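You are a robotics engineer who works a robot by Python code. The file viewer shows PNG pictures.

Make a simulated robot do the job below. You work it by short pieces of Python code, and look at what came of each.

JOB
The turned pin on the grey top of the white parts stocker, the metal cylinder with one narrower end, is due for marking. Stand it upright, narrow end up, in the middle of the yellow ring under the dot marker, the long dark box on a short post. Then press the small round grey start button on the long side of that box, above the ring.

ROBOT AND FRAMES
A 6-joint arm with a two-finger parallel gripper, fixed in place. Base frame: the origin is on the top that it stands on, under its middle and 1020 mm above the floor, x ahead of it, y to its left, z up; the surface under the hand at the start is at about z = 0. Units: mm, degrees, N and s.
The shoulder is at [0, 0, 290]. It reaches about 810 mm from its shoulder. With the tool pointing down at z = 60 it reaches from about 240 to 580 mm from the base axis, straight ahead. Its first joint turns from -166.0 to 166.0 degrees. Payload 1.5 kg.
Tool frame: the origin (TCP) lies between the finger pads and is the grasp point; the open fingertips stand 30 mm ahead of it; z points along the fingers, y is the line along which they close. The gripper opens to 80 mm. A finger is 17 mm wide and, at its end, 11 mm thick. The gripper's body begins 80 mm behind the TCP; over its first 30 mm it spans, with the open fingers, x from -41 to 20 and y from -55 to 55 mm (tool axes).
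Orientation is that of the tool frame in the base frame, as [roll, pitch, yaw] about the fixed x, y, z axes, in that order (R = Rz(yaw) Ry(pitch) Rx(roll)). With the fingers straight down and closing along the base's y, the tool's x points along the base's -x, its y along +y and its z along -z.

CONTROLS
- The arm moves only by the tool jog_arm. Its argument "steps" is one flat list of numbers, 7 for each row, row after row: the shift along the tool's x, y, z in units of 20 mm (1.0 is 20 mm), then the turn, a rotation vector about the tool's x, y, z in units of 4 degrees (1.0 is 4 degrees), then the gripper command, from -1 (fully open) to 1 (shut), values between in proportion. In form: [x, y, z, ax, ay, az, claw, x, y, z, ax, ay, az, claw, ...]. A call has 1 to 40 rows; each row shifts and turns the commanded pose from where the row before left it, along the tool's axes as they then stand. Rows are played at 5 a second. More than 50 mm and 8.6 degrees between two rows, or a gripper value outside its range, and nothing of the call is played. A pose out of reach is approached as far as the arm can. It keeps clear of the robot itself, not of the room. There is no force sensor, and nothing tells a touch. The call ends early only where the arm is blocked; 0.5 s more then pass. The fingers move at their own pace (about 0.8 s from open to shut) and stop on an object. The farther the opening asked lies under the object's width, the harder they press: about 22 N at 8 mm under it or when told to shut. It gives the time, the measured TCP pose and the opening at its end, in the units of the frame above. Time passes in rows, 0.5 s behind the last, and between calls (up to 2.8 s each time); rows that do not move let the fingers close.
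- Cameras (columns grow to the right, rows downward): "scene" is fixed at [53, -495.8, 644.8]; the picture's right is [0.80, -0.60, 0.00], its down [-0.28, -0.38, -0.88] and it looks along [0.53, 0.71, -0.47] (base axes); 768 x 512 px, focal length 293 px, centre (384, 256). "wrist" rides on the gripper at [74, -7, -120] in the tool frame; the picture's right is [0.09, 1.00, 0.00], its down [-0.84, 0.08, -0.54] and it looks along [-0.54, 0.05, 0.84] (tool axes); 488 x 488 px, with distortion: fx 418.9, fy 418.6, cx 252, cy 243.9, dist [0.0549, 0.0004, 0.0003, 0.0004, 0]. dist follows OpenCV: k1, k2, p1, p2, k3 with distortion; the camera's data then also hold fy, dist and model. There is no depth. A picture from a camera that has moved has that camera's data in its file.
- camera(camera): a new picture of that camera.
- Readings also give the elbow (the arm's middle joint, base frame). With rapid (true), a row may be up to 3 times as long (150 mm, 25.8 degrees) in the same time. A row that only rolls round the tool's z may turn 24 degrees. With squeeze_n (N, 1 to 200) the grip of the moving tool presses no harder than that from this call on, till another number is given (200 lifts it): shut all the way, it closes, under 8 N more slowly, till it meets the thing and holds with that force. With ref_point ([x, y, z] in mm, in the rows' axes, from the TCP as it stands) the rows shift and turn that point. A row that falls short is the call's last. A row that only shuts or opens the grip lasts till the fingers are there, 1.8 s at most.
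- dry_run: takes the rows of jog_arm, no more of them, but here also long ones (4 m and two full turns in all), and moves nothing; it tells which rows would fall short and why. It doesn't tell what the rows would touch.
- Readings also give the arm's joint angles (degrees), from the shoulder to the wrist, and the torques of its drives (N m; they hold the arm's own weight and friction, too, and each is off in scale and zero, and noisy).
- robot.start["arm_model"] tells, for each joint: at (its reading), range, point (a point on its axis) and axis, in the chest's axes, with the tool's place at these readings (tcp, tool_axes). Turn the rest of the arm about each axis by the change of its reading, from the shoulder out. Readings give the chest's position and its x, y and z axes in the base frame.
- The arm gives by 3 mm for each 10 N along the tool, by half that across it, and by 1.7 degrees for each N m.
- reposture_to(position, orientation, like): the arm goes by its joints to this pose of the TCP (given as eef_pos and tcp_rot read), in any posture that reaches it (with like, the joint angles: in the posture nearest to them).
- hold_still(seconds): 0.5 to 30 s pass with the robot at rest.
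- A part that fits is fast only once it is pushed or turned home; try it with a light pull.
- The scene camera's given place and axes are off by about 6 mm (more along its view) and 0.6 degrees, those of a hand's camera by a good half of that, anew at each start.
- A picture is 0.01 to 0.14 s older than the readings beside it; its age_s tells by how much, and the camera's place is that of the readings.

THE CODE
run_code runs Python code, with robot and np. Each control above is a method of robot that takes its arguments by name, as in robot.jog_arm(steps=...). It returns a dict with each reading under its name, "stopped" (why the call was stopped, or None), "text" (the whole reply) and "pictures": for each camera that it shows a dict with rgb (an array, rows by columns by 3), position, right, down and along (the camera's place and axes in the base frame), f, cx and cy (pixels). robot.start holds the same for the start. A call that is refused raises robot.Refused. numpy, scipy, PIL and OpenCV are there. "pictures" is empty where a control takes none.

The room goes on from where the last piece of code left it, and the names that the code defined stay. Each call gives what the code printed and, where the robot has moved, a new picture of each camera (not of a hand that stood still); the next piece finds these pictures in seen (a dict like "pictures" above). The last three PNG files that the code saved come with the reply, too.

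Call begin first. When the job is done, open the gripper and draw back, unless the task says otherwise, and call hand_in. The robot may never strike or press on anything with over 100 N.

Request:
begin()

```text
The code runs in /workdir/runs/start0.
t: 0.0
eef_pos: [325.0, -141.1, 421.6]
tcp_rot: [-179.9, 0.1, 180.0]
width: 80.0
joint angles: [23.5, 9.8, 0.0, 72.5, -41.2, 120.6, -64.7]
joint torques: [-0.12, -6.52, 0.23, -3.82, -0.02, -0.01, 0.01]
elbow: [73.1, -30.6, 582.1]
chest position: [0.2, -0.3, 289.4]
chest axes: [[1.0, 0.0002, 0.0], [-0.0002, 1.0, 0.0], [0.0, 0.0, 1.0]]
at 0 s; pictures: scene, wrist
```

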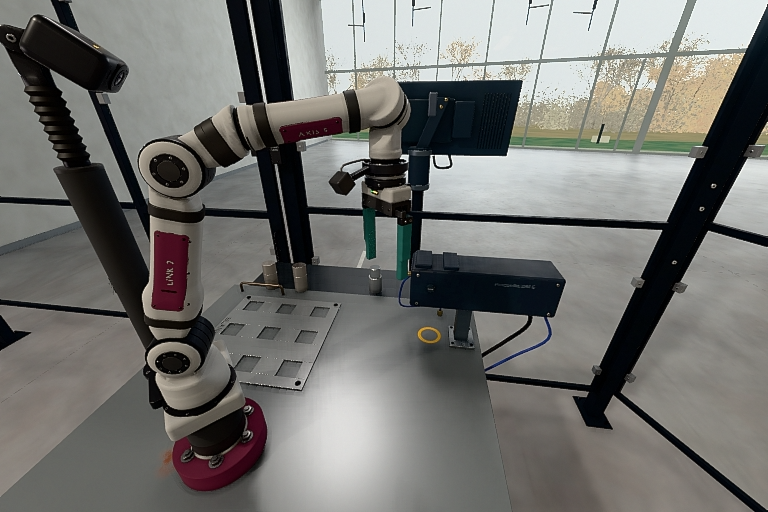

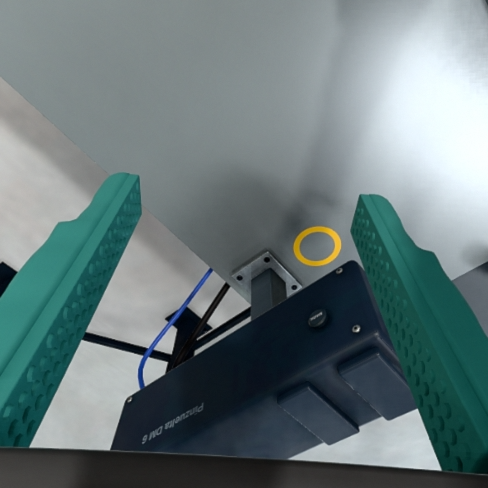

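```python
from PIL import Image
import json
print({k:v for k,v in robot.start.items() if k not in('pictures','text')})
for k,p in robot.start['pictures'].items():
    print(k,{a:b for a,b in p.items() if a!='rgb'})
s=robot.start['pictures']['scene']['rgb']
Image.fromarray(s[230:400,220:580]).resize((1440,680),Image.LANCZOS).save('a.png')
Image.fromarray(robot.start['pictures']['wrist']['rgb']).resize((976,976),Image.LANCZOS).save('b.png')
```

```text
{'stopped': None, 't': 0.0, 'eef_pos': [325.0, -141.1, 421.6], 'tcp_rot': [-179.9, 0.1, 180.0], 'width': 80.0, 'joint angles': [23.5, 9.8, 0.0, 72.5, -41.2, 120.6, -64.7], 'joint torques': [-0.12, -6.52, 0.23, -3.82, -0.02, -0.01, 0.01], 'elbow': [73.1, -30.6, 582.1], 'chest position': [0.2, -0.3, 289.4], 'chest axes': [[1.0, 0.0002, 0.0], [-0.0002, 1.0, 0.0], [0.0, 0.0, 1.0]], 'arm_model': {'at': [23.45, 9.83, 0.0, 72.5, -41.19, 120.62, -64.72], 'range': [[-164.0, 164.0], [-84.0, 118.0], [0.0, 0.0], [2.0, 147.0], [-164.0, 164.0], [-164.0, 164.0], [-172.0, 172.0]], 'point': [[0.0, 0.0, -100.0], [0.0, 0.0, 0.0], [14.1, -6.1, 88.7], [74.1, -32.2, 290.5], [151.9, -65.9, 332.2], [325.0, -141.0, 357.6], [325.1, -141.0, 287.6]], 'axis': [[0.0, 0.0, -1.0], [0.398, 0.9174, 0.0], [0.0, 0.0, 0.0], [0.398, 0.9174, 0.0], [0.9092, -0.3945, 0.1334], [0.7839, 0.3703, -0.4984], [0.002, 0.0005, -1.0]], 'slides': [False, False, False, False, False, False, False], 'tcp': [325.5, -140.9, 132.6], 'tool_axes': [[-1.0, -0.0002, -0.002], [-0.0002, 1.0, 0.0005], [0.002, 0.0005, -1.0]]}}
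scene {'position': array([  53. , -495.8,  644.8]), 'right': array([ 0.8029, -0.5962,  0.    ]), 'down': array([-0.2807, -0.3781, -0.8822]), 'along': array([ 0.5259,  0.7083, -0.4709]), 'f': 292.6, 'cx': 384.0, 'cy': 256.0, 'age_s': 0.046}
wrist {'position': array([ 251. , -147.4,  544. ]), 'right': array([-0.0928,  0.9957,  0.0015]), 'down': array([0.8357, 0.0771, 0.5437]), 'along': array([ 0.5413,  0.0517, -0.8393]), 'f': 418.9, 'cx': 252.0, 'cy': 243.9, 'fy': 418.6, 'dist': array([0.0549, 0.0004, 0.0003, 0.0004, 0.    ]), 'model': 'radial', 'age_s': 0.041}
at 0 s; pictures: a.png, b.png
```

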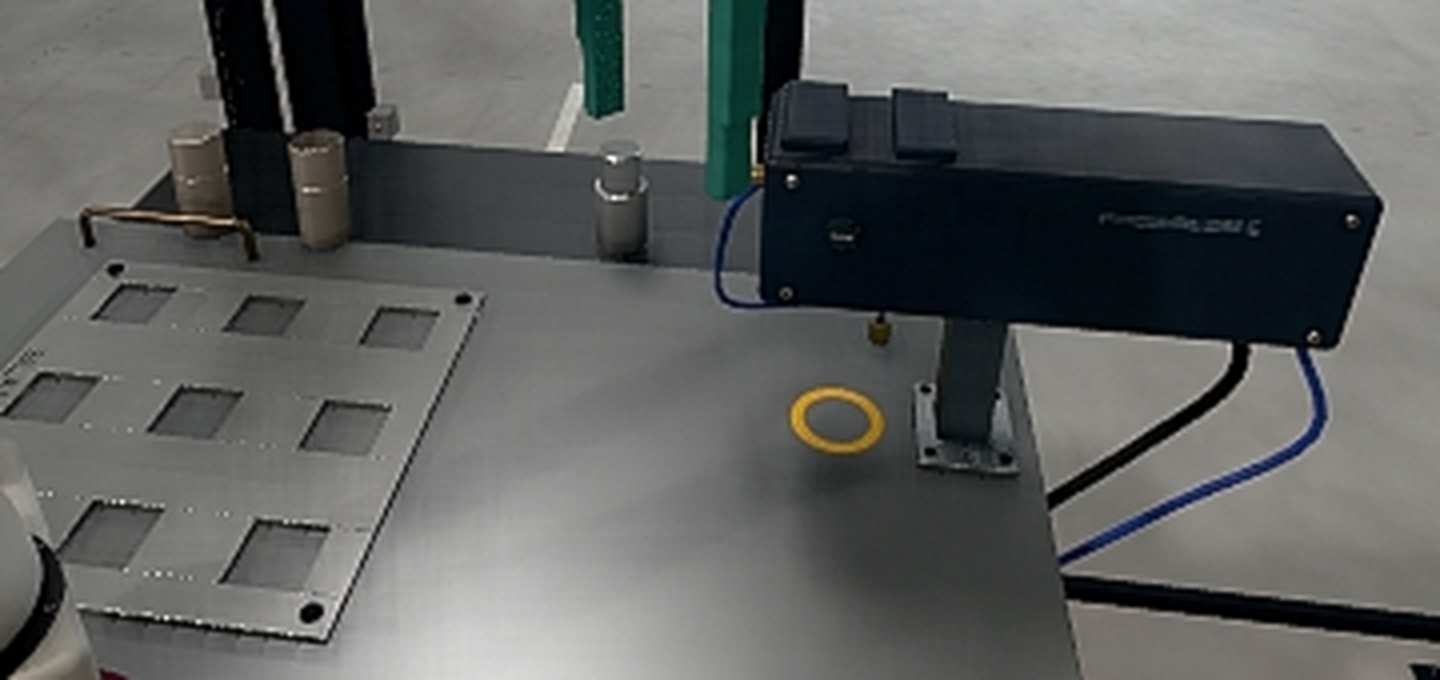

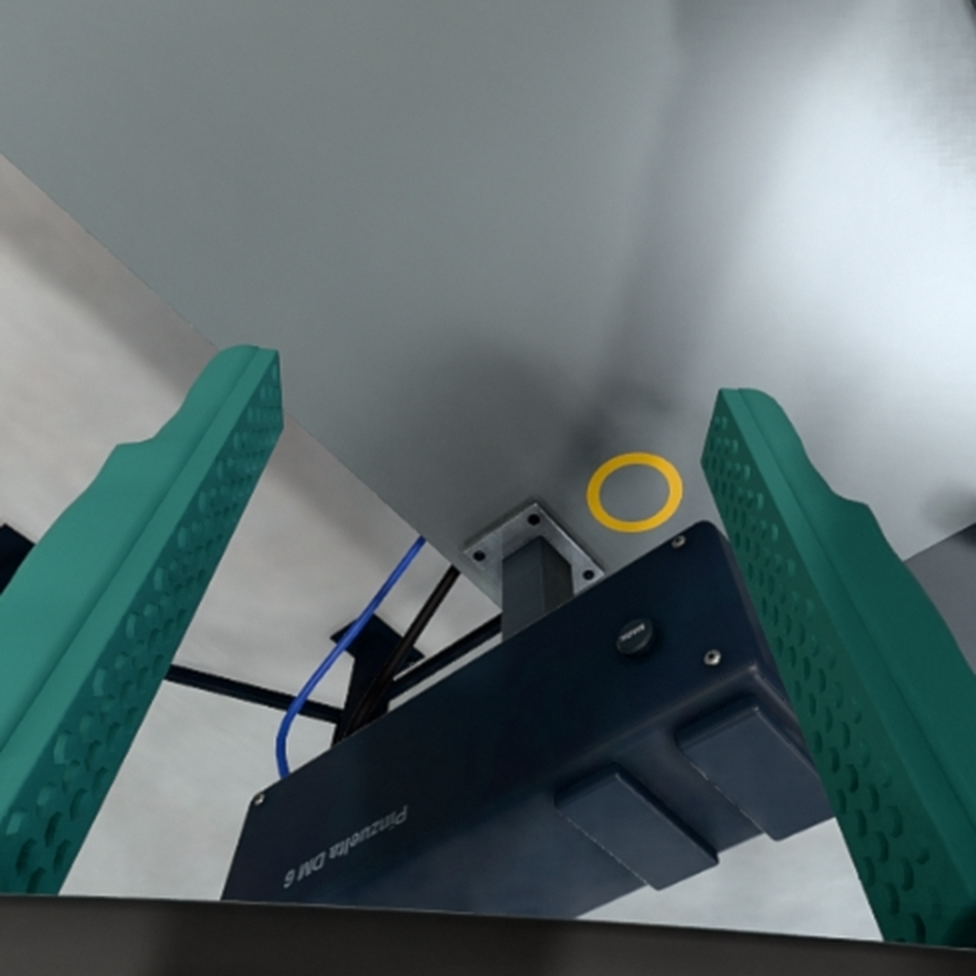

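```python
import cv2
from scipy.spatial.transform import Rotation as Rot
def ray(p,u,v):
    if 'dist' in p:
        K=np.array([[p['f'],0,p['cx']],[0,p['fy'],p['cy']],[0,0,1]])
        x,y=cv2.undistortPoints(np.array([[[u,v]]],float),K,np.array(p['dist']))[0,0]
    else:
        x,y=(u-p['cx'])/p['f'],(v-p['cy'])/p['f']
    d=x*np.array(p['right'])+y*np.array(p['down'])+np.array(p['along'])
    return np.array(p['position'],float),d/np.linalg.norm(d)
def onz(p,u,v,z=0):
    o,d=ray(p,u,v); return o+d*(z-o[2])/d[2]
def proj(p,X):
    X=np.array(X,float)-p['position']
    x,y,z=X@p['right'],X@p['down'],X@p['along']
    x=x/z;y=y/z
    if 'dist' in p:
        k1,k2,p1,p2,k3=p['dist'];r2=x*x+y*y
        f=1+k1*r2+k2*r2*r2
        x,y=x*f+2*p1*x*y+p2*(r2+2*x*x),y*f+p1*(r2+2*y*y)+2*p2*x*y
        return np.array([p['cx']+p['f']*x,p['cy']+p['fy']*y]).T
    return np.array([p['cx']+p['f']*x,p['cy']+p['f']*y]).T
def tri(obs):
    A=np.zeros((3,3));b=np.zeros(3);R=[]
    for p,u,v in obs:
        o,d=ray(p,u,v);M=np.eye(3)-np.outer(d,d);A+=M;b+=M@o;R.append((o,M))
    X=np.linalg.solve(A,b)
    return X.round(1),[round(float(np.linalg.norm(M@(X-o))),1) for o,M in R]
S0=robot.start['pictures']['scene'];W0=robot.start['pictures']['wrist']
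def sc(x,y): return (220+(x+.5)/4-.5,230+(y+.5)/4-.5)
print('ring',onz(S0,*sc(837,420)),onz(W0,317,246),tri([(S0,*sc(837,420)),(W0,317,246)]))
print('button',tri([(S0,*sc(842,234)),(W0,316.5,318)]))
print('screw TL',tri([(S0,*sc(792,181)),(W0,356,328.5)]))
print('screw BL',tri([(S0,*sc(786,293)),(W0,339,270.5)]))
print('screw BR',tri([(S0,*sc(1314,337)),(W0,129.5,399.5)]))
print('pin base',onz(S0,*sc(622,250)))
print('cyl',onz(S0,*sc(325,238)),onz(S0,*sc(205,230)))
for q in [(483,295),(328,640),(1080,680),(1015,340),(760,272),(400,245)]: print(q,onz(S0,*sc(*q)))
```

```text
ring [575.43836071 -26.50382463   0.        ] [596.45403886 -13.17762065   0.        ] (array([607.9,  -4.5, -30. ]), [6.8, 6.8])
button (array([547.9, -47.6, 204.3]), [8.7, 8.7])
screw TL (array([528.2, -16.5, 237.4]), [8.3, 8.3])
screw BL (array([531.1, -14.7, 140.4]), [7.2, 7.2])
screw BR (array([ 758.5, -268.8,  161.5]), [9.2, 9.2])
pin base [572.21674438 260.07871741   0.        ]
cyl [353.52800236 447.34983418   0.        ] [264.93736269 530.16433545   0.        ]
(483, 295) [432.00193818 277.42083236   0.        ]
(328, 640) [179.68275812  23.32236916   0.        ]
(1080, 680) [ 536.60153282 -276.4624507     0.        ]
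(1015, 340) [764.75278912 -47.35234727   0.        ]
(760, 272) [654.42681722 155.37616344   0.        ]
(400, 245) [406.48700327 393.41523592   0.        ]
at 0 s; pictures: none, as the robot has not moved
```

```python
state={'pos':np.array(robot.start['eef_pos']),'R':Rot.from_euler('xyz',robot.start['tcp_rot'],degrees=True),'g':-1,'r':robot.start}
def upd(r):
    state['pos']=np.array(r['eef_pos']);state['R']=Rot.from_euler('xyz',r['tcp_rot'],degrees=True);state['r']=r
    print({k:r[k] for k in('stopped','t','eef_pos','tcp_rot','width','joint angles','joint torques') if k in r})
def rows_to(p0,R0,p1,R1,g,mm=25,deg=5,nmin=1):
    p1=np.array(p1,float);rv=(R0.inv()*R1).as_rotvec()
    n=max(nmin,int(np.ceil(np.linalg.norm(p1-p0)/mm)),int(np.ceil(np.degrees(np.linalg.norm(rv))/deg)))
    rows=[];R=R0
    for i in range(n):
        d=R.inv().apply((p1-p0)/n)
        rows.append(list(d/20)+list(np.degrees(rv/n)/4)+[g])
        R=R*Rot.from_rotvec(rv/n)
    return rows
def flat(rows): return [float(x) for r in rows for x in r]
def move(p,R=None,g=None,mm=25,deg=5,dry=False,**kw):
    if R is None:R=state['R']
    if g is None:g=state['g']
    rows=rows_to(state['pos'],state['R'],p,R,g,mm,deg)
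    if dry:
        r=robot.dry_run(steps=flat(rows[:40]));print(len(rows),r['text']);return r
    for i in range(0,len(rows),40):
        r=robot.jog_arm(steps=flat(rows[i:i+40]),**kw);state['g']=g
        upd(r)
        if r['stopped']:break
    return r
def toolR(az,tilt,camup=True,roll=0):
    # az: heading of fingers, tilt: degrees below horizontal
    a,t=np.radians(az),np.radians(tilt)
    z=np.array([np.cos(a)*np.cos(t),np.sin(a)*np.cos(t),-np.sin(t)])
    x=np.array([np.cos(a)*np.sin(t),np.sin(a)*np.sin(t),np.cos(t)])
    if not camup:x=-x
    return Rot.from_matrix(np.c_[x,np.cross(z,x),z])*Rot.from_euler('z',roll,degrees=True)
shots=[]
def snap(name=None):
    r=robot.camera(camera='wrist');p=r['pictures']['wrist'];p=dict(p);p['tcp']=state['pos'].copy();p['R']=state['R']
    shots.append(p);Image.fromarray(p['rgb']).save(f'/tmp/w{len(shots)-1}.png');print('shot',len(shots)-1,p['position']);return p
def crop(p,x0,y0,x1,y1,k,fn):
    Image.fromarray(p['rgb'][y0:y1,x0:x1]).resize(((x1-x0)*k,(y1-y0)*k),Image.BICUBIC).save(fn)
W0=dict(W0);W0['tcp']=state['pos'].copy();W0['R']=state['R'];shots.append(W0)
print(toolR(0,90,False).as_euler('xyz',degrees=True))
move([370,100,330],toolR(25,85,False),dry=True)
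r=move([370,100,330],toolR(25,85,False))
print(r.keys())
p=snap()
```

```text
[180.   0. 180.]
11 every row is in reach
{'stopped': None, 't': 2.7, 'eef_pos': [370.8, 100.2, 332.8], 'tcp_rot': [179.9, 4.8, -155.0], 'width': 80.0, 'joint angles': [-14.6, 10.8, 0.0, 89.9, -25.1, 88.8, -36.6], 'joint torques': [0.21, -7.25, 0.23, -3.78, 0.02, -0.11, -0.03]}
dict_keys(['stopped', 'text', 't', 'eef_pos', 'tcp_rot', 'width', 'joint angles', 'joint torques', 'elbow', "joints allow a turn about the tool's z of", 'chest position', 'chest axes', 'pictures'])
shot 1 [297.8  58.4 447.1]
at 3 s; pictures: scene, wrist, w1.png
```

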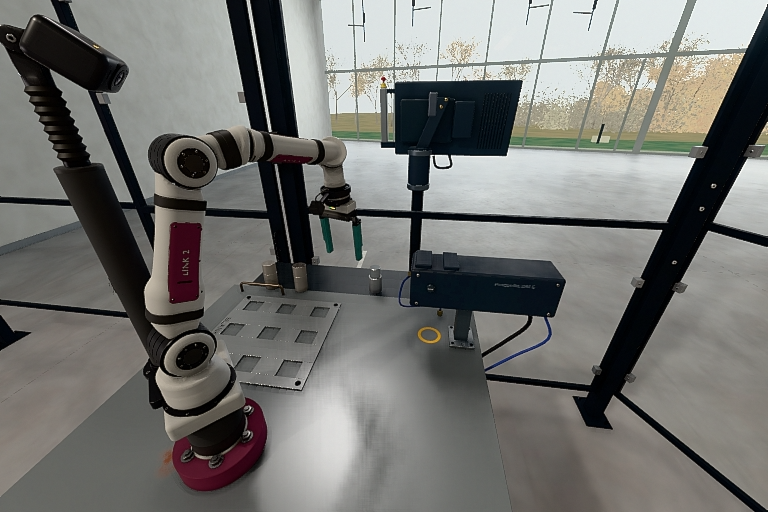

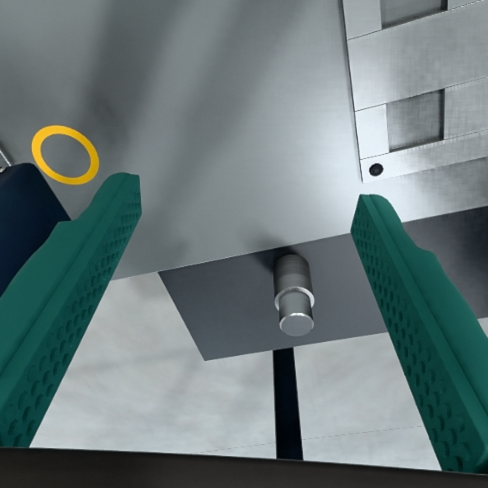

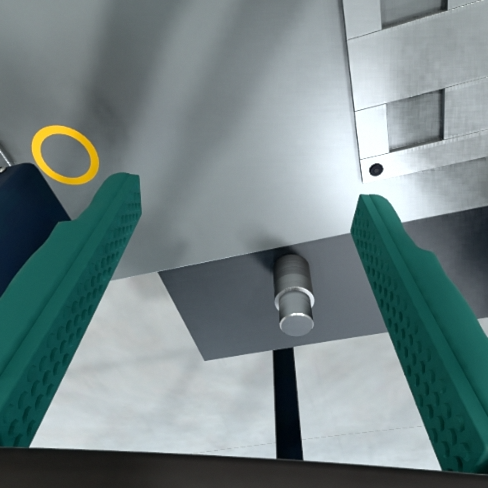

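```python
from scipy.optimize import least_squares
AM=robot.start['arm_model'];CH=np.array(robot.start['chest position'])
def fk(q,pts=False):
    T=np.eye(4);P=[]
    for i in range(7):
        ax=np.array(AM['axis'][i]);pt=np.array(AM['point'][i])
        P.append(T[:3,:3]@pt+T[:3,3]+CH)
        if np.linalg.norm(ax)<.5:continue
        R=Rot.from_rotvec(ax/np.linalg.norm(ax)*np.radians(q[i]-AM['at'][i])).as_matrix()
        M=np.eye(4);M[:3,:3]=R;M[:3,3]=pt-R@pt;T=T@M
    p=T[:3,:3]@np.array(AM['tcp'])+T[:3,3]+CH
    R=Rot.from_matrix(T[:3,:3]@np.array(AM['tool_axes']).T)
    return (p,R,np.array(P)) if pts else (p,R)
print(fk(state['r']['joint angles'])[0],fk(state['r']['joint angles'])[1].as_euler('xyz',degrees=True))
idx=[0,1,3,4,5,6];lo=np.array([AM['range'][i][0] for i in idx]);hi=np.array([AM['range'][i][1] for i in idx])
def ik(p,R,q0):
    def full(x):
        q=np.zeros(7);q[idx]=x;return q
    def f(x):
        a,b=fk(full(x));return np.r_[a-p,200*(b*R.inv()).as_rotvec()]
    s=least_squares(f,np.clip(np.array(q0,float)[idx],lo+.1,hi-.1),bounds=(lo,hi))
    return full(s.x),np.linalg.norm(s.fun)
def ikall(p,R,n=25):
    out=[];rng=np.random.default_rng(0)
    for i in range(n):
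        q0=np.zeros(7);q0[idx]=rng.uniform(lo,hi);q0[0]=-np.degrees(np.arctan2(p[1],p[0]))
        q,e=ik(np.array(p,float),R,q0)
        if e<1 and not any(np.abs(q-o).max()<2 for o in out):out.append(q)
    return np.round(out,0)
for nm,p,R in [('pin',[575,260,35],toolR(25,20)),('pin42',[575,260,35],toolR(42,20)),('ring',[596,-13,35],toolR(42,20)),('ring',[596,-13,35],toolR(20,20)),('btn',[530,-70,200],toolR(42,0)),('btn',[530,-70,200],toolR(42,20))]:
    print(nm,ikall(p,R))
r=move([430,230,260],toolR(10,85,False));p=snap()
r=move([400,20,280],toolR(10,80,False));p=snap()
```

```text
[371.78522794 100.36075938 331.7861181 ] [ 179.8916839     4.81275732 -155.13629534]
pin [[ -24.   70.    0.   89.  163.   58.  -15.]
 [ -24.   70.    0.   89.   14.  -58. -164.]]
pin42 [[ -16.   71.    0.   85.  132.   58.   -2.]
 [ -16.   71.    0.   85.  -18.  -58. -151.]]
ring [[  19.   75.    0.   75.   86.   69.   13.]
 [  19.   75.    0.   75.  -56.  -69. -130.]]
ring [[  12.   69.    0.   93.  125.   65.   -6.]
 [  12.   69.    0.   93.  -20.  -65. -151.]]
btn [[  31.   56.    0.   96.   75.   99.   -3.]
 [  31.   56.    0.   96.  -45.  -99. -123.]]
btn [[  30.   45.    0.   97.   71.   74.   20.]
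 [  30.   45.    0.   97.  -68.  -74. -119.]]
{'stopped': None, 't': 4.6, 'eef_pos': [429.3, 231.4, 257.5], 'tcp_rot': [179.9, 5.0, -170.0], 'width': 80.0, 'joint angles': [-29.1, 33.3, 0.0, 71.3, -26.0, 83.8, -4.6], 'joint torques': [0.26, -10.27, 0.28, -3.86, 0.01, -0.08, 0.05]}
shot 2 [346.5 209.4 373. ]
{'stopped': None, 't': 6.9, 'eef_pos': [400.7, 18.7, 282.4], 'tcp_rot': [-179.8, 10.4, -170.0], 'width': 80.0, 'joint angles': [-1.8, 11.5, 0.0, 100.1, -16.9, 68.2, -27.7], 'joint torques': [-0.48, -6.96, 0.21, -3.88, -0.02, -0.15, 0.03]}
shot 3 [308.4  -5.1 387.5]
at 7 s; pictures: scene, wrist, w2.png, w3.png
```

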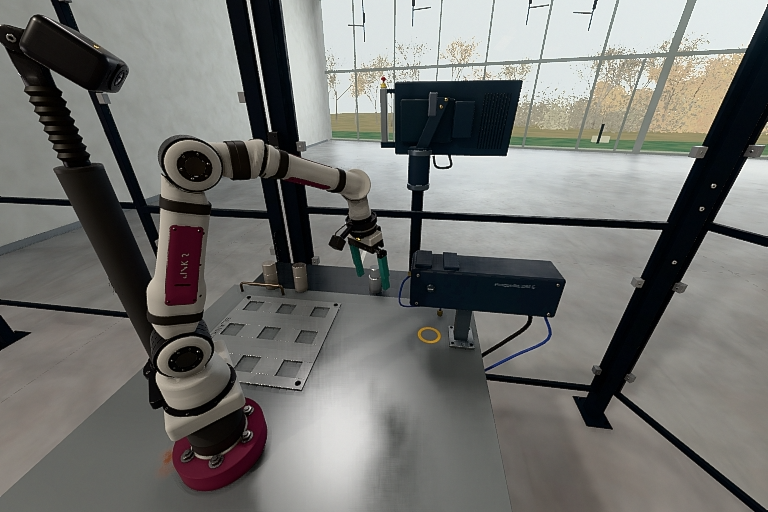

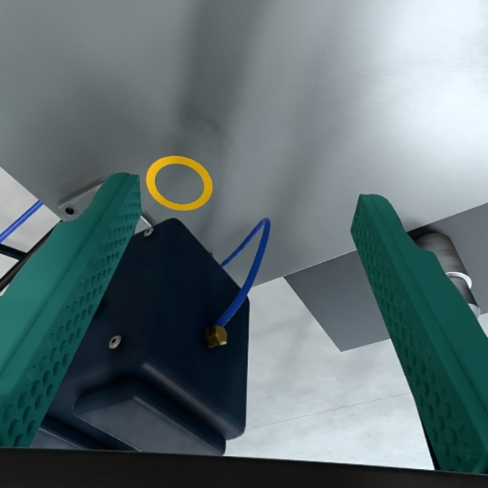

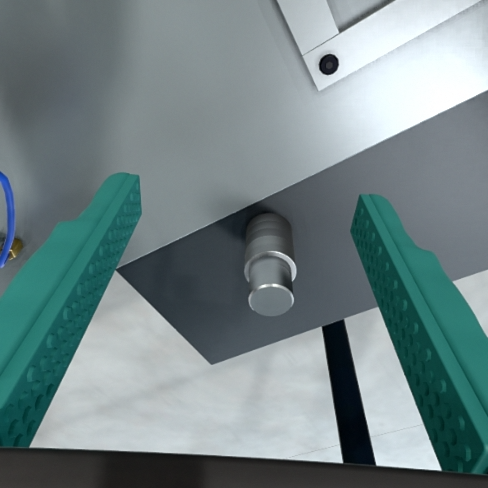

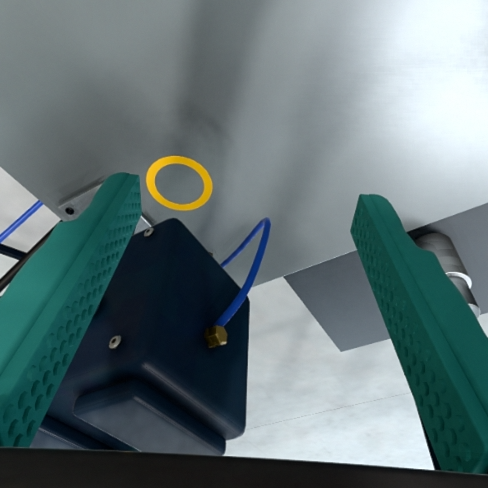

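```python
def ringpts(p):
    im=p['rgb'].astype(float);y=(im[...,0]+im[...,1])/2-im[...,2]
    k=4;yy=cv2.resize(y,None,fx=k,fy=k,interpolation=cv2.INTER_CUBIC)
    m=(yy>0.5*np.percentile(y[y>90],60)).astype(np.uint8)
    cs,h=cv2.findContours(m,cv2.RETR_CCOMP,cv2.CHAIN_APPROX_NONE)
    cs=sorted(cs,key=cv2.contourArea)[::-1][:2]
    return [(c[:,0,:]+.5)/k-.5 for c in cs]
def circ(P):
    A=np.c_[2*P[:,:2],np.ones(len(P))];s=np.linalg.lstsq(A,(P[:,:2]**2).sum(1),rcond=None)[0]
    r=np.sqrt(s[2]+s[0]**2+s[1]**2);return s[:2],r,np.std(np.linalg.norm(P[:,:2]-s[:2],axis=1))
obs=[]
for i in (0,1,3):
    p=shots[i]
    for c in ringpts(p):
        P=np.array([onz(p,*q) for q in c[::4]]);cc=circ(P);print(i,cc)
    uv=proj(p,[*cc[0],0]);obs.append((p,*uv));print(uv)
print(tri(obs))
crop(shots[1],244,235,344,345,8,'a.png');crop(shots[2],215,195,325,325,8,'b.png')
print('corner',tri([(shots[1],158.5,271.5),(shots[2],116.5,270),(shots[3],283.5,277)]))
print('corner2',tri([(shots[1],204.5,360.5),(shots[2],212,364.5),(shots[3],341,351.5)]))
print('screw',tri([(shots[1],376,170),(shots[2],329,64)]))
print('pin top',tri([(shots[1],296.5,324.5),(shots[2],271.5,300.5)]))
print('screwTL',tri([(shots[0],356,328.5),(shots[3],114.5,342)]))
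print('screwBL',tri([(shots[0],339,270.5),(shots[3],148.5,231.5)]))
```

```text
0 (array([597.11942902, -13.45861558]), np.float64(36.514244884917936), np.float64(0.15813002055244063))
0 (array([597.06795658, -13.82429058]), np.float64(27.498763078558813), np.float64(0.135977879772954))
[316.50683117 246.30866205]
1 (array([595.00771257, -19.09773823]), np.float64(36.421680301997185), np.float64(0.13004012208141233))
1 (array([595.11518294, -18.8328104 ]), np.float64(27.49395685432351), np.float64(0.13426088225496952))
[ 65.55659493 156.12625148]
3 (array([595.53956954, -18.71103394]), np.float64(36.54459841050399), np.float64(0.10947182589841452))
3 (array([595.65012743, -18.4218619 ]), np.float64(27.763863338037424), np.float64(0.14038383023669257))
[179.16543845 184.3231101 ]
(array([588.3, -17.2,  11.2]), [1.4, 0.7, 1.1])
corner (array([703.3, 139.9,   5.5]), [1.2, 0.8, 0.5])
corner2 (array([848. , 284.4,   6.4]), [0.5, 0.9, 0.6])
screw (array([421.9, 289.8,  20.7]), [0.1, 0.1])
pin top (array([601.4, 294.7, 110.3]), [0.3, 0.3])
screwTL (array([516.2, -26.9, 260.3]), [1.4, 1.4])
screwBL (array([515.5, -26.6, 171.6]), [1.5, 1.5])
at 7 s; pictures: a.png, b.png
```

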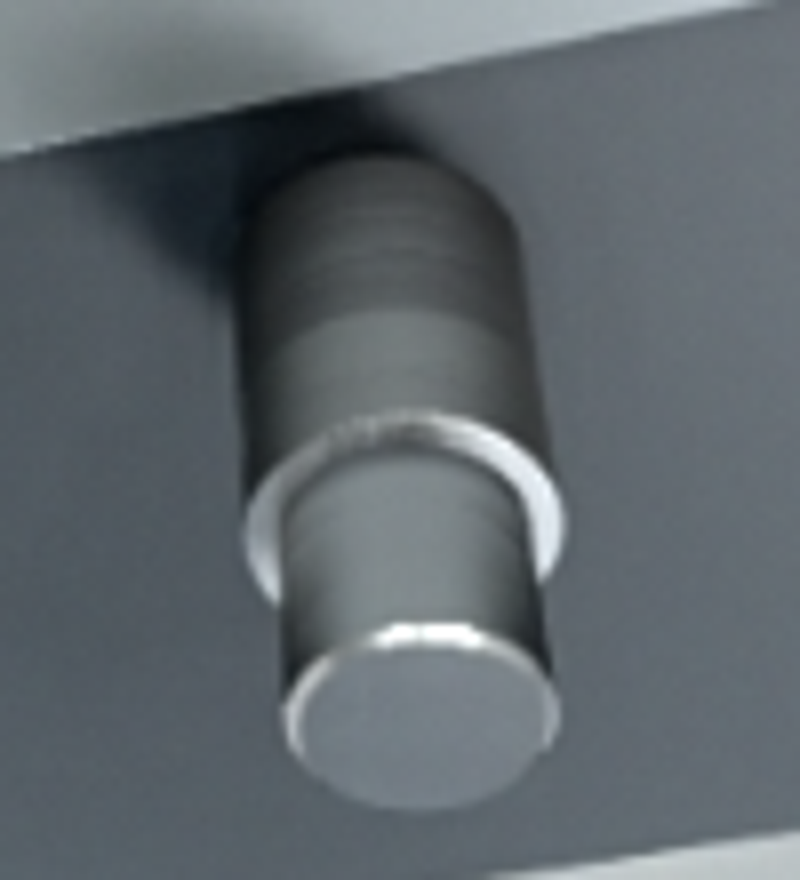

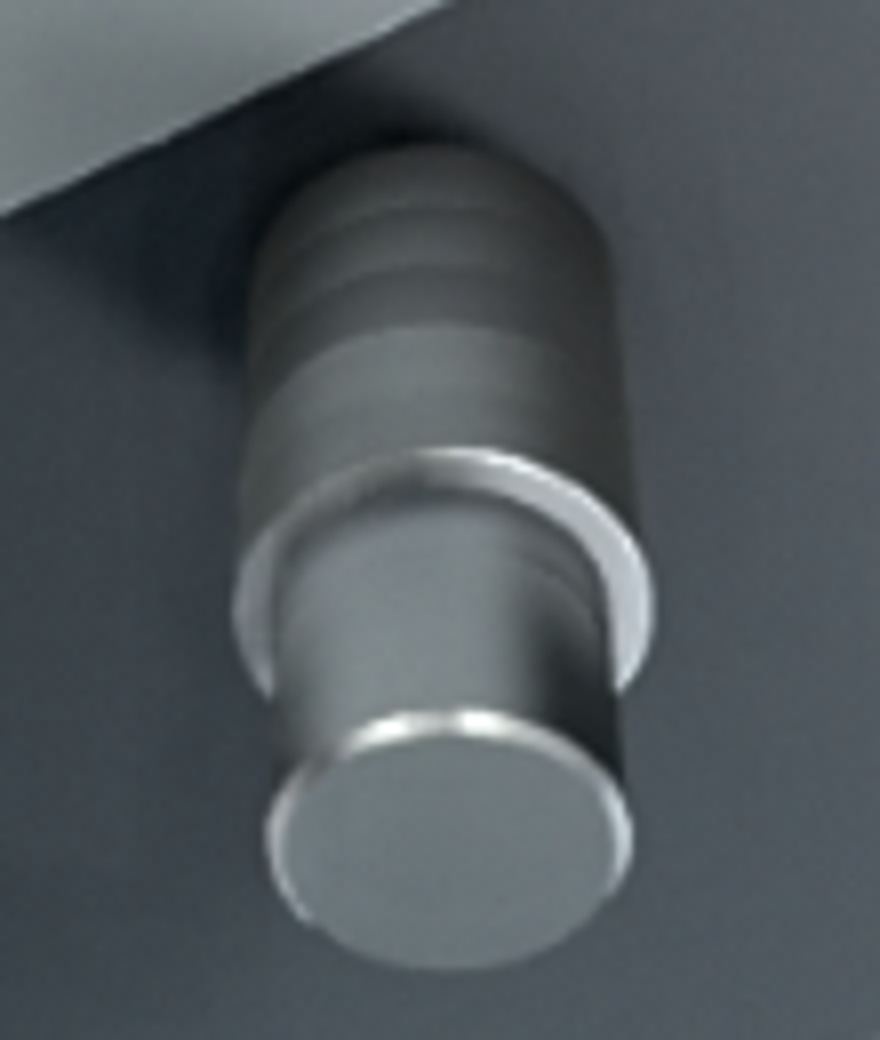

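```python
q0=np.array(state['r']['joint angles'])
q1,e=ik(np.array([440,130,220.]),toolR(42,30),[0,50,0,100,110,60,0]);print(q1.round(),e)
np.set_printoptions(suppress=True,precision=1,linewidth=150)
for s in np.linspace(0,1,11):
    q=q0+(q1-q0)*s;p,R,P=fk(q,True);print(round(s,1),p,p+R.apply([0,0,30]),p+R.apply([74,-7,-120]),P[5],P[3])
```

```text
[  0.  20.   0. 130. 106.  48.  18.] 2.510794345788046e-13
0.0 [400.8  18.3 281. ] [406.1  19.3 251.5] [308.9  -5.1 385.6] [360.6  11.  502.2] [ 89.4   2.4 577.4]
0.1 [391.9  54.2 264.6] [396.3  60.2 235.5] [301.4  24.7 368.8] [359.2   9.8 482.7] [ 93.6   2.3 576.1]
0.2 [386.2  87.1 254.8] [390.2  97.6 227. ] [296.9  53.7 358.9] [356.5   8.6 463.6] [ 97.9   2.1 574.7]
0.3 [384.4 115.5 250.1] [388.6 129.9 224.1] [296.6  80.1 354.8] [352.6   7.4 444.8] [102.1   1.9 573.2]
0.4 [386.6 138.2 248.6] [391.8 155.8 224.9] [300.9 102.2 354.9] [347.6   6.2 426.6] [106.2   1.6 571.7]
0.5 [392.6 154.3 248.7] [399.4 174.2 227.3] [310.  118.5 357.4] [341.4   5.  409.1] [110.4   1.4 570.1]
0.6 [401.7 163.3 248.5] [410.7 184.6 229.3] [323.2 128.  360.4] [334.1   3.8 392.1] [114.5   1.1 568.4]
0.7 [412.5 165.  246.5] [424.  186.7 229.2] [339.3 129.8 361.9] [325.8   2.7 376. ] [118.6   0.8 566.7]
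0.8 [423.6 159.6 241.5] [437.9 180.7 225.6] [356.4 123.9 360.4] [316.5   1.6 360.6] [122.7   0.4 564.9]
0.9 [433.4 147.7 232.8] [450.3 167.3 217.7] [372.6 110.5 354.6] [306.3   0.6 346.1] [126.8   0.  563.1]
1.0 [440. 130. 220.] [459.3 147.4 205. ] [385.6  90.4 344.1] [295.3  -0.4 332.6] [130.8  -0.4 561.2]
at 7 s; pictures: none, as the robot has not moved
```

```python
def follow(poses,g=None,mm=25,deg=6,dry=False,**kw):
    if g is None:g=state['g']
    rows=[];p0,R0=state['pos'],state['R']
    for p,R in poses:
        rows+=rows_to(p0,R0,p,R,g,mm,deg);p0,R0=np.array(p,float),R
    if dry:
        r=robot.dry_run(steps=flat(rows[:40]));print(len(rows),r['text']);return r
    for i in range(0,len(rows),40):
        r=robot.jog_arm(steps=flat(rows[i:i+40]),**kw);state['g']=g;upd(r)
        if r['stopped']:break
    return r
poses=[fk(q0+(q1-q0)*s) for s in np.linspace(0,1,33)[1:]]
r=follow(poses,dry=True,deg=7)
if 'every row is in reach' in r['text']:
    follow(poses,deg=7);snap()
```

```text
32 every row is in reach
{'stopped': None, 't': 13.7, 'eef_pos': [439.8, 129.5, 220.3], 'tcp_rot': [-179.6, -60.1, 41.8], 'width': 80.0, 'joint angles': [0.2, 20.2, 0.0, 130.5, 105.7, 48.3, 17.4], 'joint torques': [-0.39, -7.39, 0.28, -2.75, 0.25, 0.64, -0.02]}
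shot 4 [384.7  90.  344.4]
at 14 s; pictures: scene, wrist, w4.png
```

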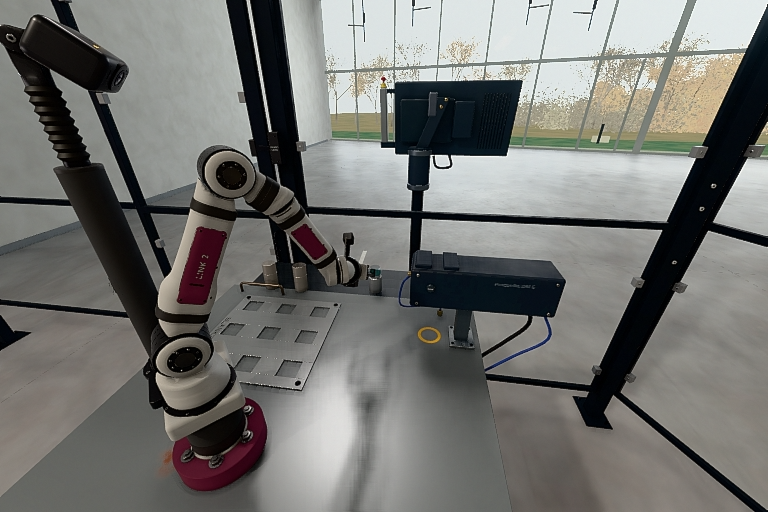

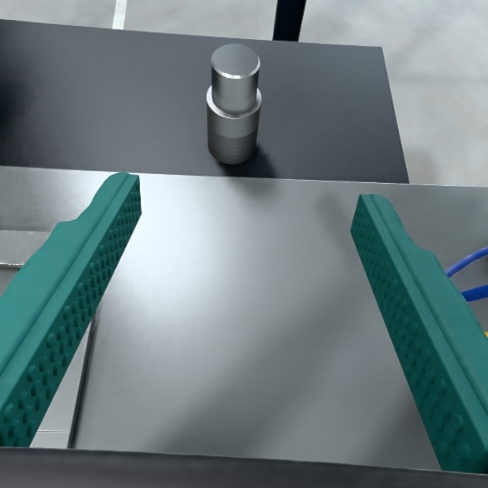

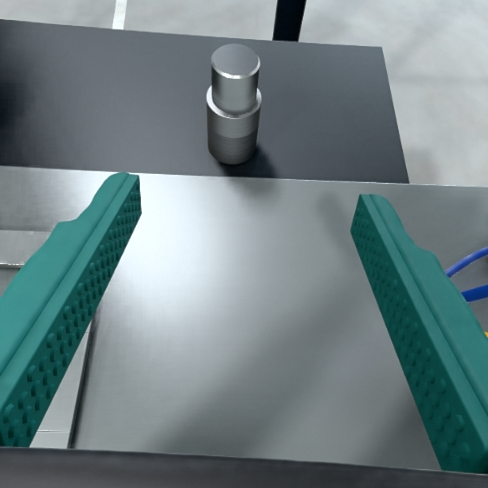

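```python
R1=toolR(42,10)
for p,R in [([400,-20,210],toolR(42,20)),([410,-170,170],toolR(42,0))]:
    print(ik(np.array(p,float),R,state['r']['joint angles']))
poses=[([400,60,220],toolR(42,25)),([390,-60,210],toolR(42,15)),([410,-170,170],toolR(42,0))]
r=follow(poses,dry=True)
if 'every row is in reach' in r['text']:
    follow(poses);snap()
```

```text
(array([ 33.6,  28.1,   0. , 132. ,  74.3,  78.4,  -1.1]), np.float64(2.0757073611400187e-13))
(array([ 52.9,  58.6,   0. , 100. ,  48.9, 112. , -15.3]), np.float64(2.88925084969697e-13))
14 every row is in reach
{'stopped': None, 't': 17.0, 'eef_pos': [409.0, -169.0, 172.0], 'tcp_rot': [-24.8, -89.8, -113.0], 'width': 80.0, 'joint angles': [52.8, 58.5, 0.0, 100.3, 48.8, 112.2, -15.4], 'joint torques': [-0.55, -10.41, 0.29, -1.62, 0.31, 0.75, 0.07]}
shot 5 [ 314.  -245.3  245.8]
at 17 s; pictures: scene, wrist, w5.png
```

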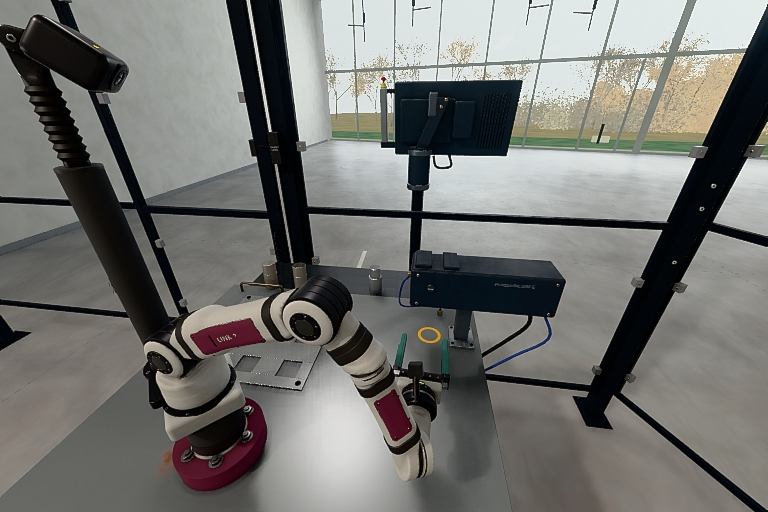

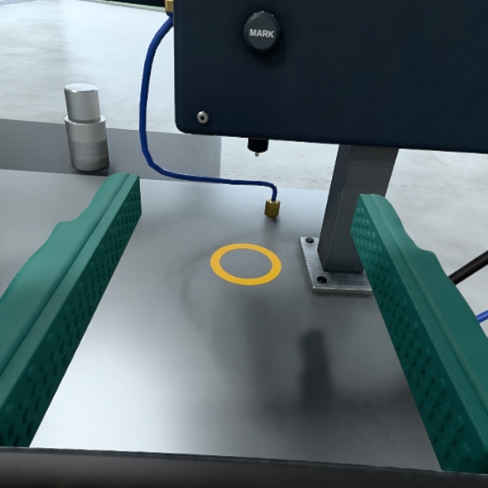

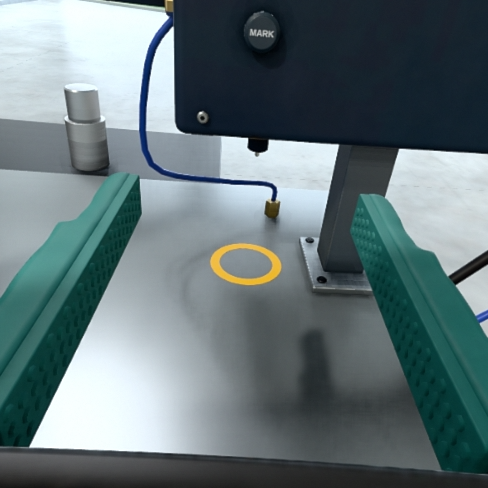

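```python
move([455,-135,215],toolR(42,0));snap()
move([470,-135,90],toolR(42,8));snap()
move([440,-50,110],toolR(15,10));snap()
```

```text
{'stopped': None, 't': 18.0, 'eef_pos': [455.5, -135.5, 212.6], 'tcp_rot': [-167.6, -89.8, 29.1], 'width': 80.0, 'joint angles': [44.8, 51.8, 0.0, 102.2, 59.1, 107.0, -8.0], 'joint torques': [0.29, -9.6, 0.25, -1.91, 0.41, 0.87, -0.02]}
shot 6 [ 360.5 -209.9  287.3]
{'stopped': None, 't': 19.6, 'eef_pos': [470.4, -135.9, 90.2], 'tcp_rot': [179.3, -82.0, 42.6], 'width': 80.0, 'joint angles': [43.0, 68.4, 0.0, 91.0, 62.4, 96.8, -8.7], 'joint torques': [-0.06, -11.17, 0.19, -1.64, 0.37, 0.74, 0.04]}
shot 7 [ 385.3 -202.3  180.7]
{'stopped': None, 't': 21.1, 'eef_pos': [440.6, -49.6, 108.8], 'tcp_rot': [178.6, -80.1, 16.2], 'width': 80.0, 'joint angles': [25.2, 56.8, 0.0, 133.0, 107.0, 106.3, -40.3], 'joint torques': [0.28, -8.25, 0.28, -0.5, -0.14, 0.63, -0.02]}
shot 8 [335.  -69.3 203. ]
at 21 s; pictures: scene, wrist, w6.png, w7.png, w8.png
```

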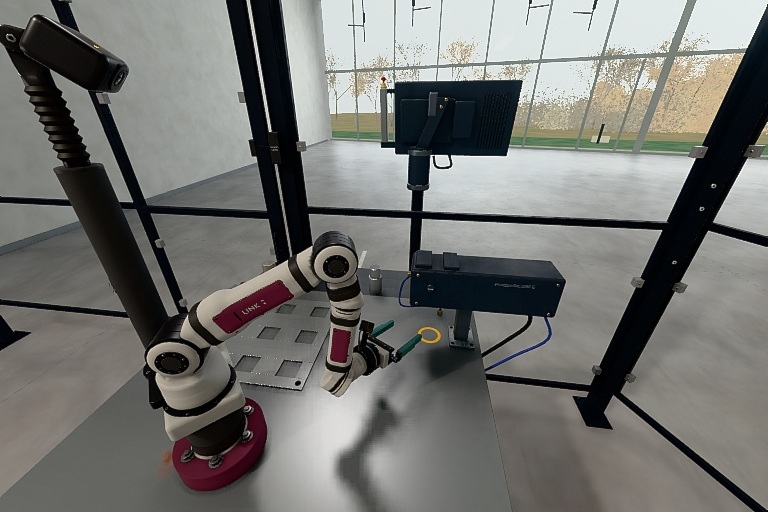

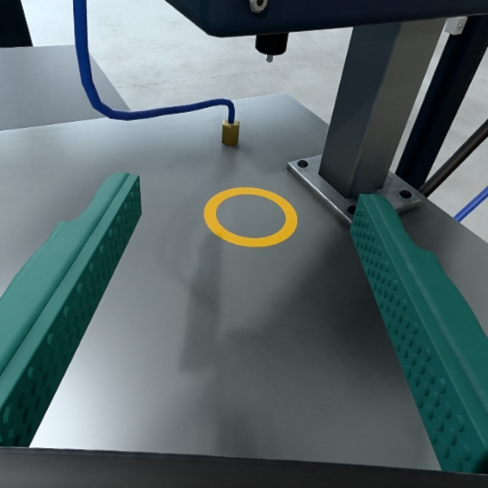

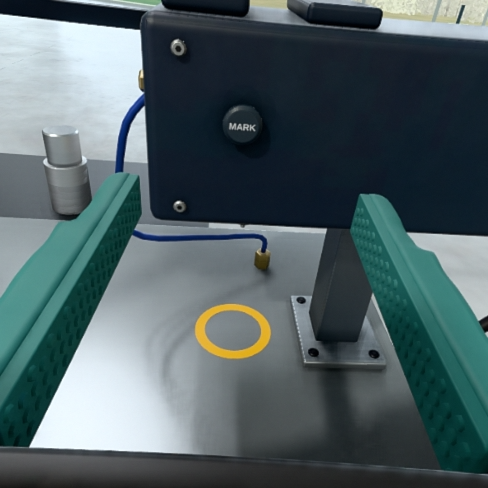

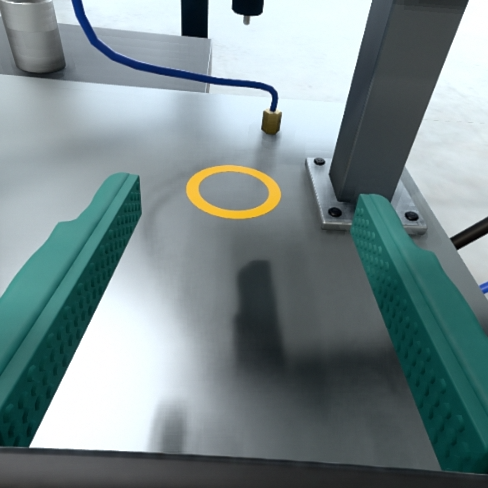

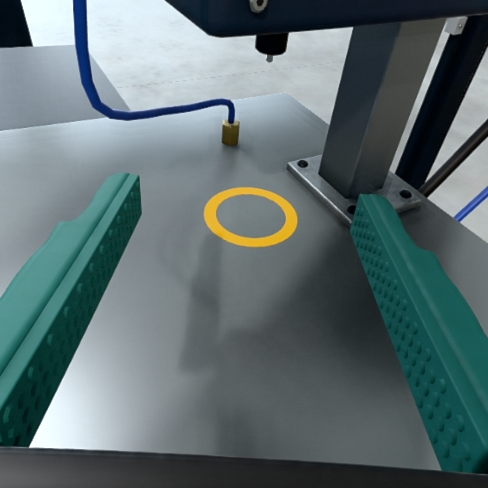

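```python
LM={
'corner':{1:(158.5,271.5),2:(116.5,270),3:(283.5,277),4:(409.5,183.5),8:(131,111)},
'corner2':{1:(204.5,360.5),2:(212,364.5),3:(341,351.5),4:(381.5,47)},
'pintop':{1:(296.5,324.7),2:(271.3,300.7),4:(235,60.5),5:(81,87.5),6:(60,129.5)},
'sTL':{0:(356,328.3),3:(114.5,342),6:(178.5,47)},
'sBL':{0:(339,270.3),3:(148.5,231.5),5:(202.5,117),6:(179.5,206.5),8:(258.5,2.5)},
'btn':{0:(316.3,319.5),5:(261.5,34),6:(242.3,127)},
'stylus':{5:(257,155.5),7:(246.5,24),8:(269.5,61.5)},
'b1':{5:(309.5,240),6:(301,300),7:(319.5,161),8:(302.5,163.5),0:(294,287.3)},
'b2':{5:(321.5,280),6:(313.5,352.5),7:(334.5,212.5),0:(266.5,259.5)},
'b3':{6:(373.5,353.5),7:(411.5,215.5),8:(405,194),0:(239.3,277.5),3:(69.5,211)},
'plate':{1:(376,170),2:(329,64)},
}
RP={i:[c[::max(1,len(c)//24)] for c in ringpts(shots[i])] for i in (0,1,3,5,6,7,8)}
def corr(p,m,d=np.zeros(6)):
    B=np.c_[p['right'],p['down'],p['along']]
    U,_,Vt=np.linalg.svd(B);B=U@Vt
    q=dict(p);q['position']=np.array(p['position'])+B@(m[:3]+d[:3])
    B=B@Rot.from_rotvec(np.radians(m[3:]+d[3:])).as_matrix()
    q['right'],q['down'],q['along']=B.T;return q
def onzs(p,uv,z):
    K=np.array([[p['f'],0,p['cx']],[0,p['fy'],p['cy']],[0,0,1]])
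    xy=cv2.undistortPoints(np.array(uv,float).reshape(-1,1,2),K,np.array(p['dist']))[:,0]
    d=xy[:,:1]*p['right']+xy[:,1:]*p['down']+p['along']
    return p['position']+d*((z-p['position'][2])/d[:,2:])
def BA():
    names=list(LM);n=len(shots)
    X0=np.array([tri([(shots[i],*uv) for i,uv in LM[k].items()])[0] for k in names])
    def un(x): return x[:6],x[6:11],x[11:11+6*n].reshape(n,6),x[11+6*n:].reshape(-1,3)
    def f(x):
        m,rg,D,X=un(x);C=[corr(shots[i],m,D[i]) for i in range(n)]
        r=[m[:3]/3,m[3:]/.4,(D[:,:3]/.4).ravel(),(D[:,3:]/.1).ravel()]
        for k,P in zip(names,X):
            for i,uv in LM[k].items(): r.append((proj(C[i],P)-uv)/.7)
        for i,cs in RP.items():
            for c,rad in zip(cs,rg[3:]):
                P=onzs(C[i],c,rg[2]);r.append((np.linalg.norm(P[:,:2]-rg[:2],axis=1)-rad)/1.0)
        return np.concatenate(r)
    s=least_squares(f,np.r_[np.zeros(6),595,-18,0,36,27,np.zeros(6*n),X0.ravel()],loss='soft_l1')
    m,rg,D,X=un(s.x);C=[corr(shots[i],m,D[i]) for i in range(n)]
    sd=np.sqrt(np.diag(np.linalg.inv(s.jac.T@s.jac)))
    print('m',m.round(2).tolist(),sd[:6].round(2).tolist());print('ring',rg,sd[6:11],'cost',s.cost)
    for k,P in zip(names,X): print(k,P,[round(float(np.linalg.norm(proj(C[i],P)-uv)),1) for i,uv in LM[k].items()])
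    return m,rg,dict(zip(names,X)),C
M,RG,XX,C=BA()
```

```text
m [2.45, -3.51, 4.35, 0.19, -0.28, -0.19] [0.61, 0.62, 1.87, 0.08, 0.08, 0.16]
ring [589.3 -18.2   1.9  35.9  27. ] [1.2 0.6 1.3 0.1 0.1] cost 21.989105280729305
corner [698.7 138.7   3.2] [0.8, 1.0, 0.4, 0.6, 0.5]
corner2 [845.3 283.4   0.1] [0.2, 0.3, 0.3, 0.2]
pintop [600.1 295.  103.7] [0.1, 0.5, 0.7, 0.3, 0.1]
sTL [517.6 -26.2 252.3] [0.7, 0.1, 0.2]
sBL [517.6 -26.3 161.4] [0.5, 0.1, 0.8, 0.1, 0.4]
btn [539.8 -53.8 216.1] [2.3, 0.4, 0.7]
stylus [589.7 -18.4 115.9] [0.3, 0.0, 0.2]
b1 [664.  -43.1  11.3] [0.1, 0.3, 0.2, 0.1, 0.2]
b2 [615.2 -92.5  10.1] [0.3, 0.3, 0.4, 0.2]
b3 [ 653.4 -131.4   11.4] [0.1, 0.3, 0.4, 0.2, 0.2]
plate [420.3 289.3  14.3] [0.2, 0.1]
at 21 s; pictures: none, as the robot has not moved
```

```python
def blue(p):
    im=p['rgb'].astype(float);m=(im[...,2]>1.7*im[...,0]+25)&(im[...,2]>1.45*im[...,1])&(im[...,2]>70)
    return m
from scipy.ndimage import distance_transform_edt as edt
DT={i:edt(~blue(shots[i])) for i in (3,5,6,7,8)}
n_=np.array([np.cos(np.radians(45.3)),np.sin(np.radians(45.3)),0]);l_=np.array([n_[1],-n_[0],0]);RC=np.array([RG[0],RG[1],0])
for uv in [(148,60),(143,100),(144,140),(152,165),(175,176),(210,180),(250,183),(273,188)]:
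    o,d=ray(C[5],*uv);best=[]
    for t in np.arange(280,560,1.):
        X=o+d*t;e=[]
        for i in (7,8,3):
            u,v=proj(C[i],X)
            e.append(min(DT[i][int(round(v)),int(round(u))],15) if 0<=u<487 and 0<=v<487 else 6)
        best.append((sum(e),t))
    e,t=min(best);X=o+d*t;print(uv,round(e,1),X,'depth,right',round((X-RC)@n_),round((X-RC)@l_))
PIN=np.array([600.1,295,0])
Rg=toolR(45,12)
for p in (PIN+[0,0,53],PIN+[0,0,53]-130*n_,RC+[0,0,53],RC+[0,0,53]-130*n_): print(ik(p,Rg,state['r']['joint angles']))
poses=[([420,20,140],toolR(30,14)),([440,130,140],toolR(45,14)),(PIN-130*n_+[0,0,110],Rg)]
r=follow(poses,dry=True)
if 'every row is in reach' in r['text']:
    follow(poses);snap()
```

```text
(148, 60) 12.0 [526.7  46.2 184.5] depth,right 2 -90
(143, 100) 12.0 [516.2  40.2 157.7] depth,right -10 -93
(144, 140) 6.0 [529.8  61.6 117.2] depth,right 15 -98
(152, 165) 0.0 [540.9  67.1  89.6] depth,right 27 -94
(175, 176) 0.0 [565.6  64.2  73.3] depth,right 42 -75
(210, 180) 0.0 [607.4  57.8  60.4] depth,right 67 -41
(250, 183) 2.8 [658.5  45.   47.9] depth,right 94 5
(273, 188) 15.0 [684.6  30.9  39.6] depth,right 102 33
(array([-17.5,  77.1,   0. ,  72.7, 128.6,  60.9,   0.8]), np.float64(1.3414875847488985e-13))
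(array([ -7.6,  68.1,   0. , 104.4, 116.5,  85.6, -20. ]), np.float64(2.242248430063936e-12))
(array([21.8, 77.3,  0. , 72.3, 81.2, 80.5,  7.2]), np.float64(4.0667013237222045e-13))
(array([37.9, 73.5,  0. , 83.5, 64.9, 90.9, -3.4]), np.float64(2.0928631633553598e-13))
14 every row is in reach
{'stopped': None, 't': 24.5, 'eef_pos': [506.7, 204.6, 111.1], 'tcp_rot': [-179.1, -77.8, 44.5], 'width': 80.0, 'joint angles': [-7.7, 57.4, 0.0, 110.9, 116.8, 81.3, -15.4], 'joint torques': [-0.07, -10.67, 0.26, -1.67, 0.17, 0.7, -0.01]}
shot 9 [429.5 136.8 210.1]
at 25 s; pictures: scene, wrist, w9.png
```

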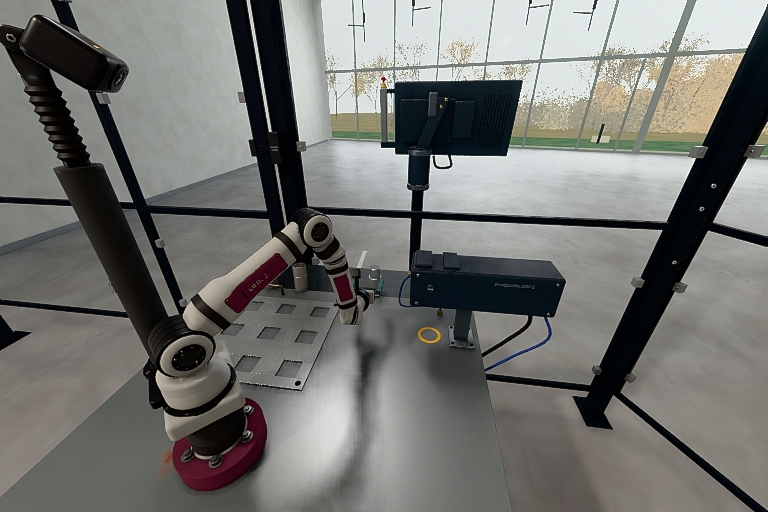

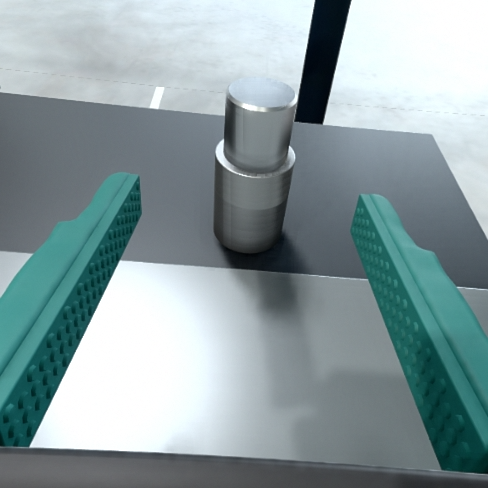

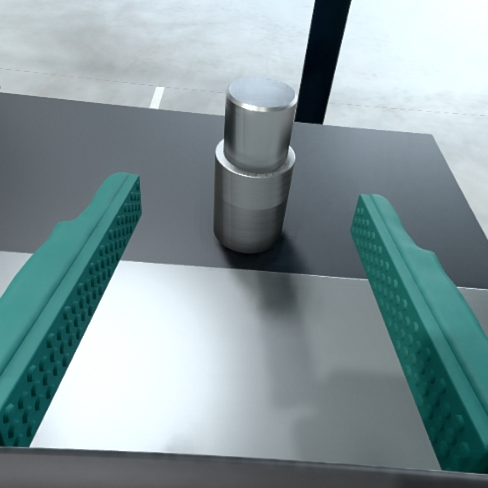

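```python
from PIL import ImageDraw
def over(p,circs,box,k,fn=None,pts=()):
    x0,y0,x1,y1=box
    im=Image.fromarray(p['rgb'][y0:y1,x0:x1]).resize(((x1-x0)*k,(y1-y0)*k),Image.BICUBIC);d=ImageDraw.Draw(im)
    a=np.linspace(0,2*np.pi,60)
    for c,r in circs:
        uv=(proj(p,np.array(c)+r*np.c_[np.cos(a),np.sin(a),0*a])-[x0,y0]+.5)*k
        for u,v in uv:d.ellipse([u-1,v-1,u+1,v+1],fill=(255,0,0))
    for P in pts:
        u,v=(proj(p,P)-[x0,y0]+.5)*k;d.ellipse([u-3,v-3,u+3,v+3],outline=(255,0,255))
    if fn:im.save(fn)
    return im
def pinm(c,z0=0): return [([c[0],c[1],z0+103.7],17.5),([c[0],c[1],z0+66],24),([c[0],c[1],z0],24)]
over(corr(shots[9],M),pinm(PIN),(195,60,315,270),5,'a.png')
over(C[2],pinm(PIN),(215,195,325,325),7,'b.png')
over(C[5],pinm(PIN),(45,70,130,185),8,'c.png')
```

```text
at 25 s; pictures: a.png, b.png, c.png
```

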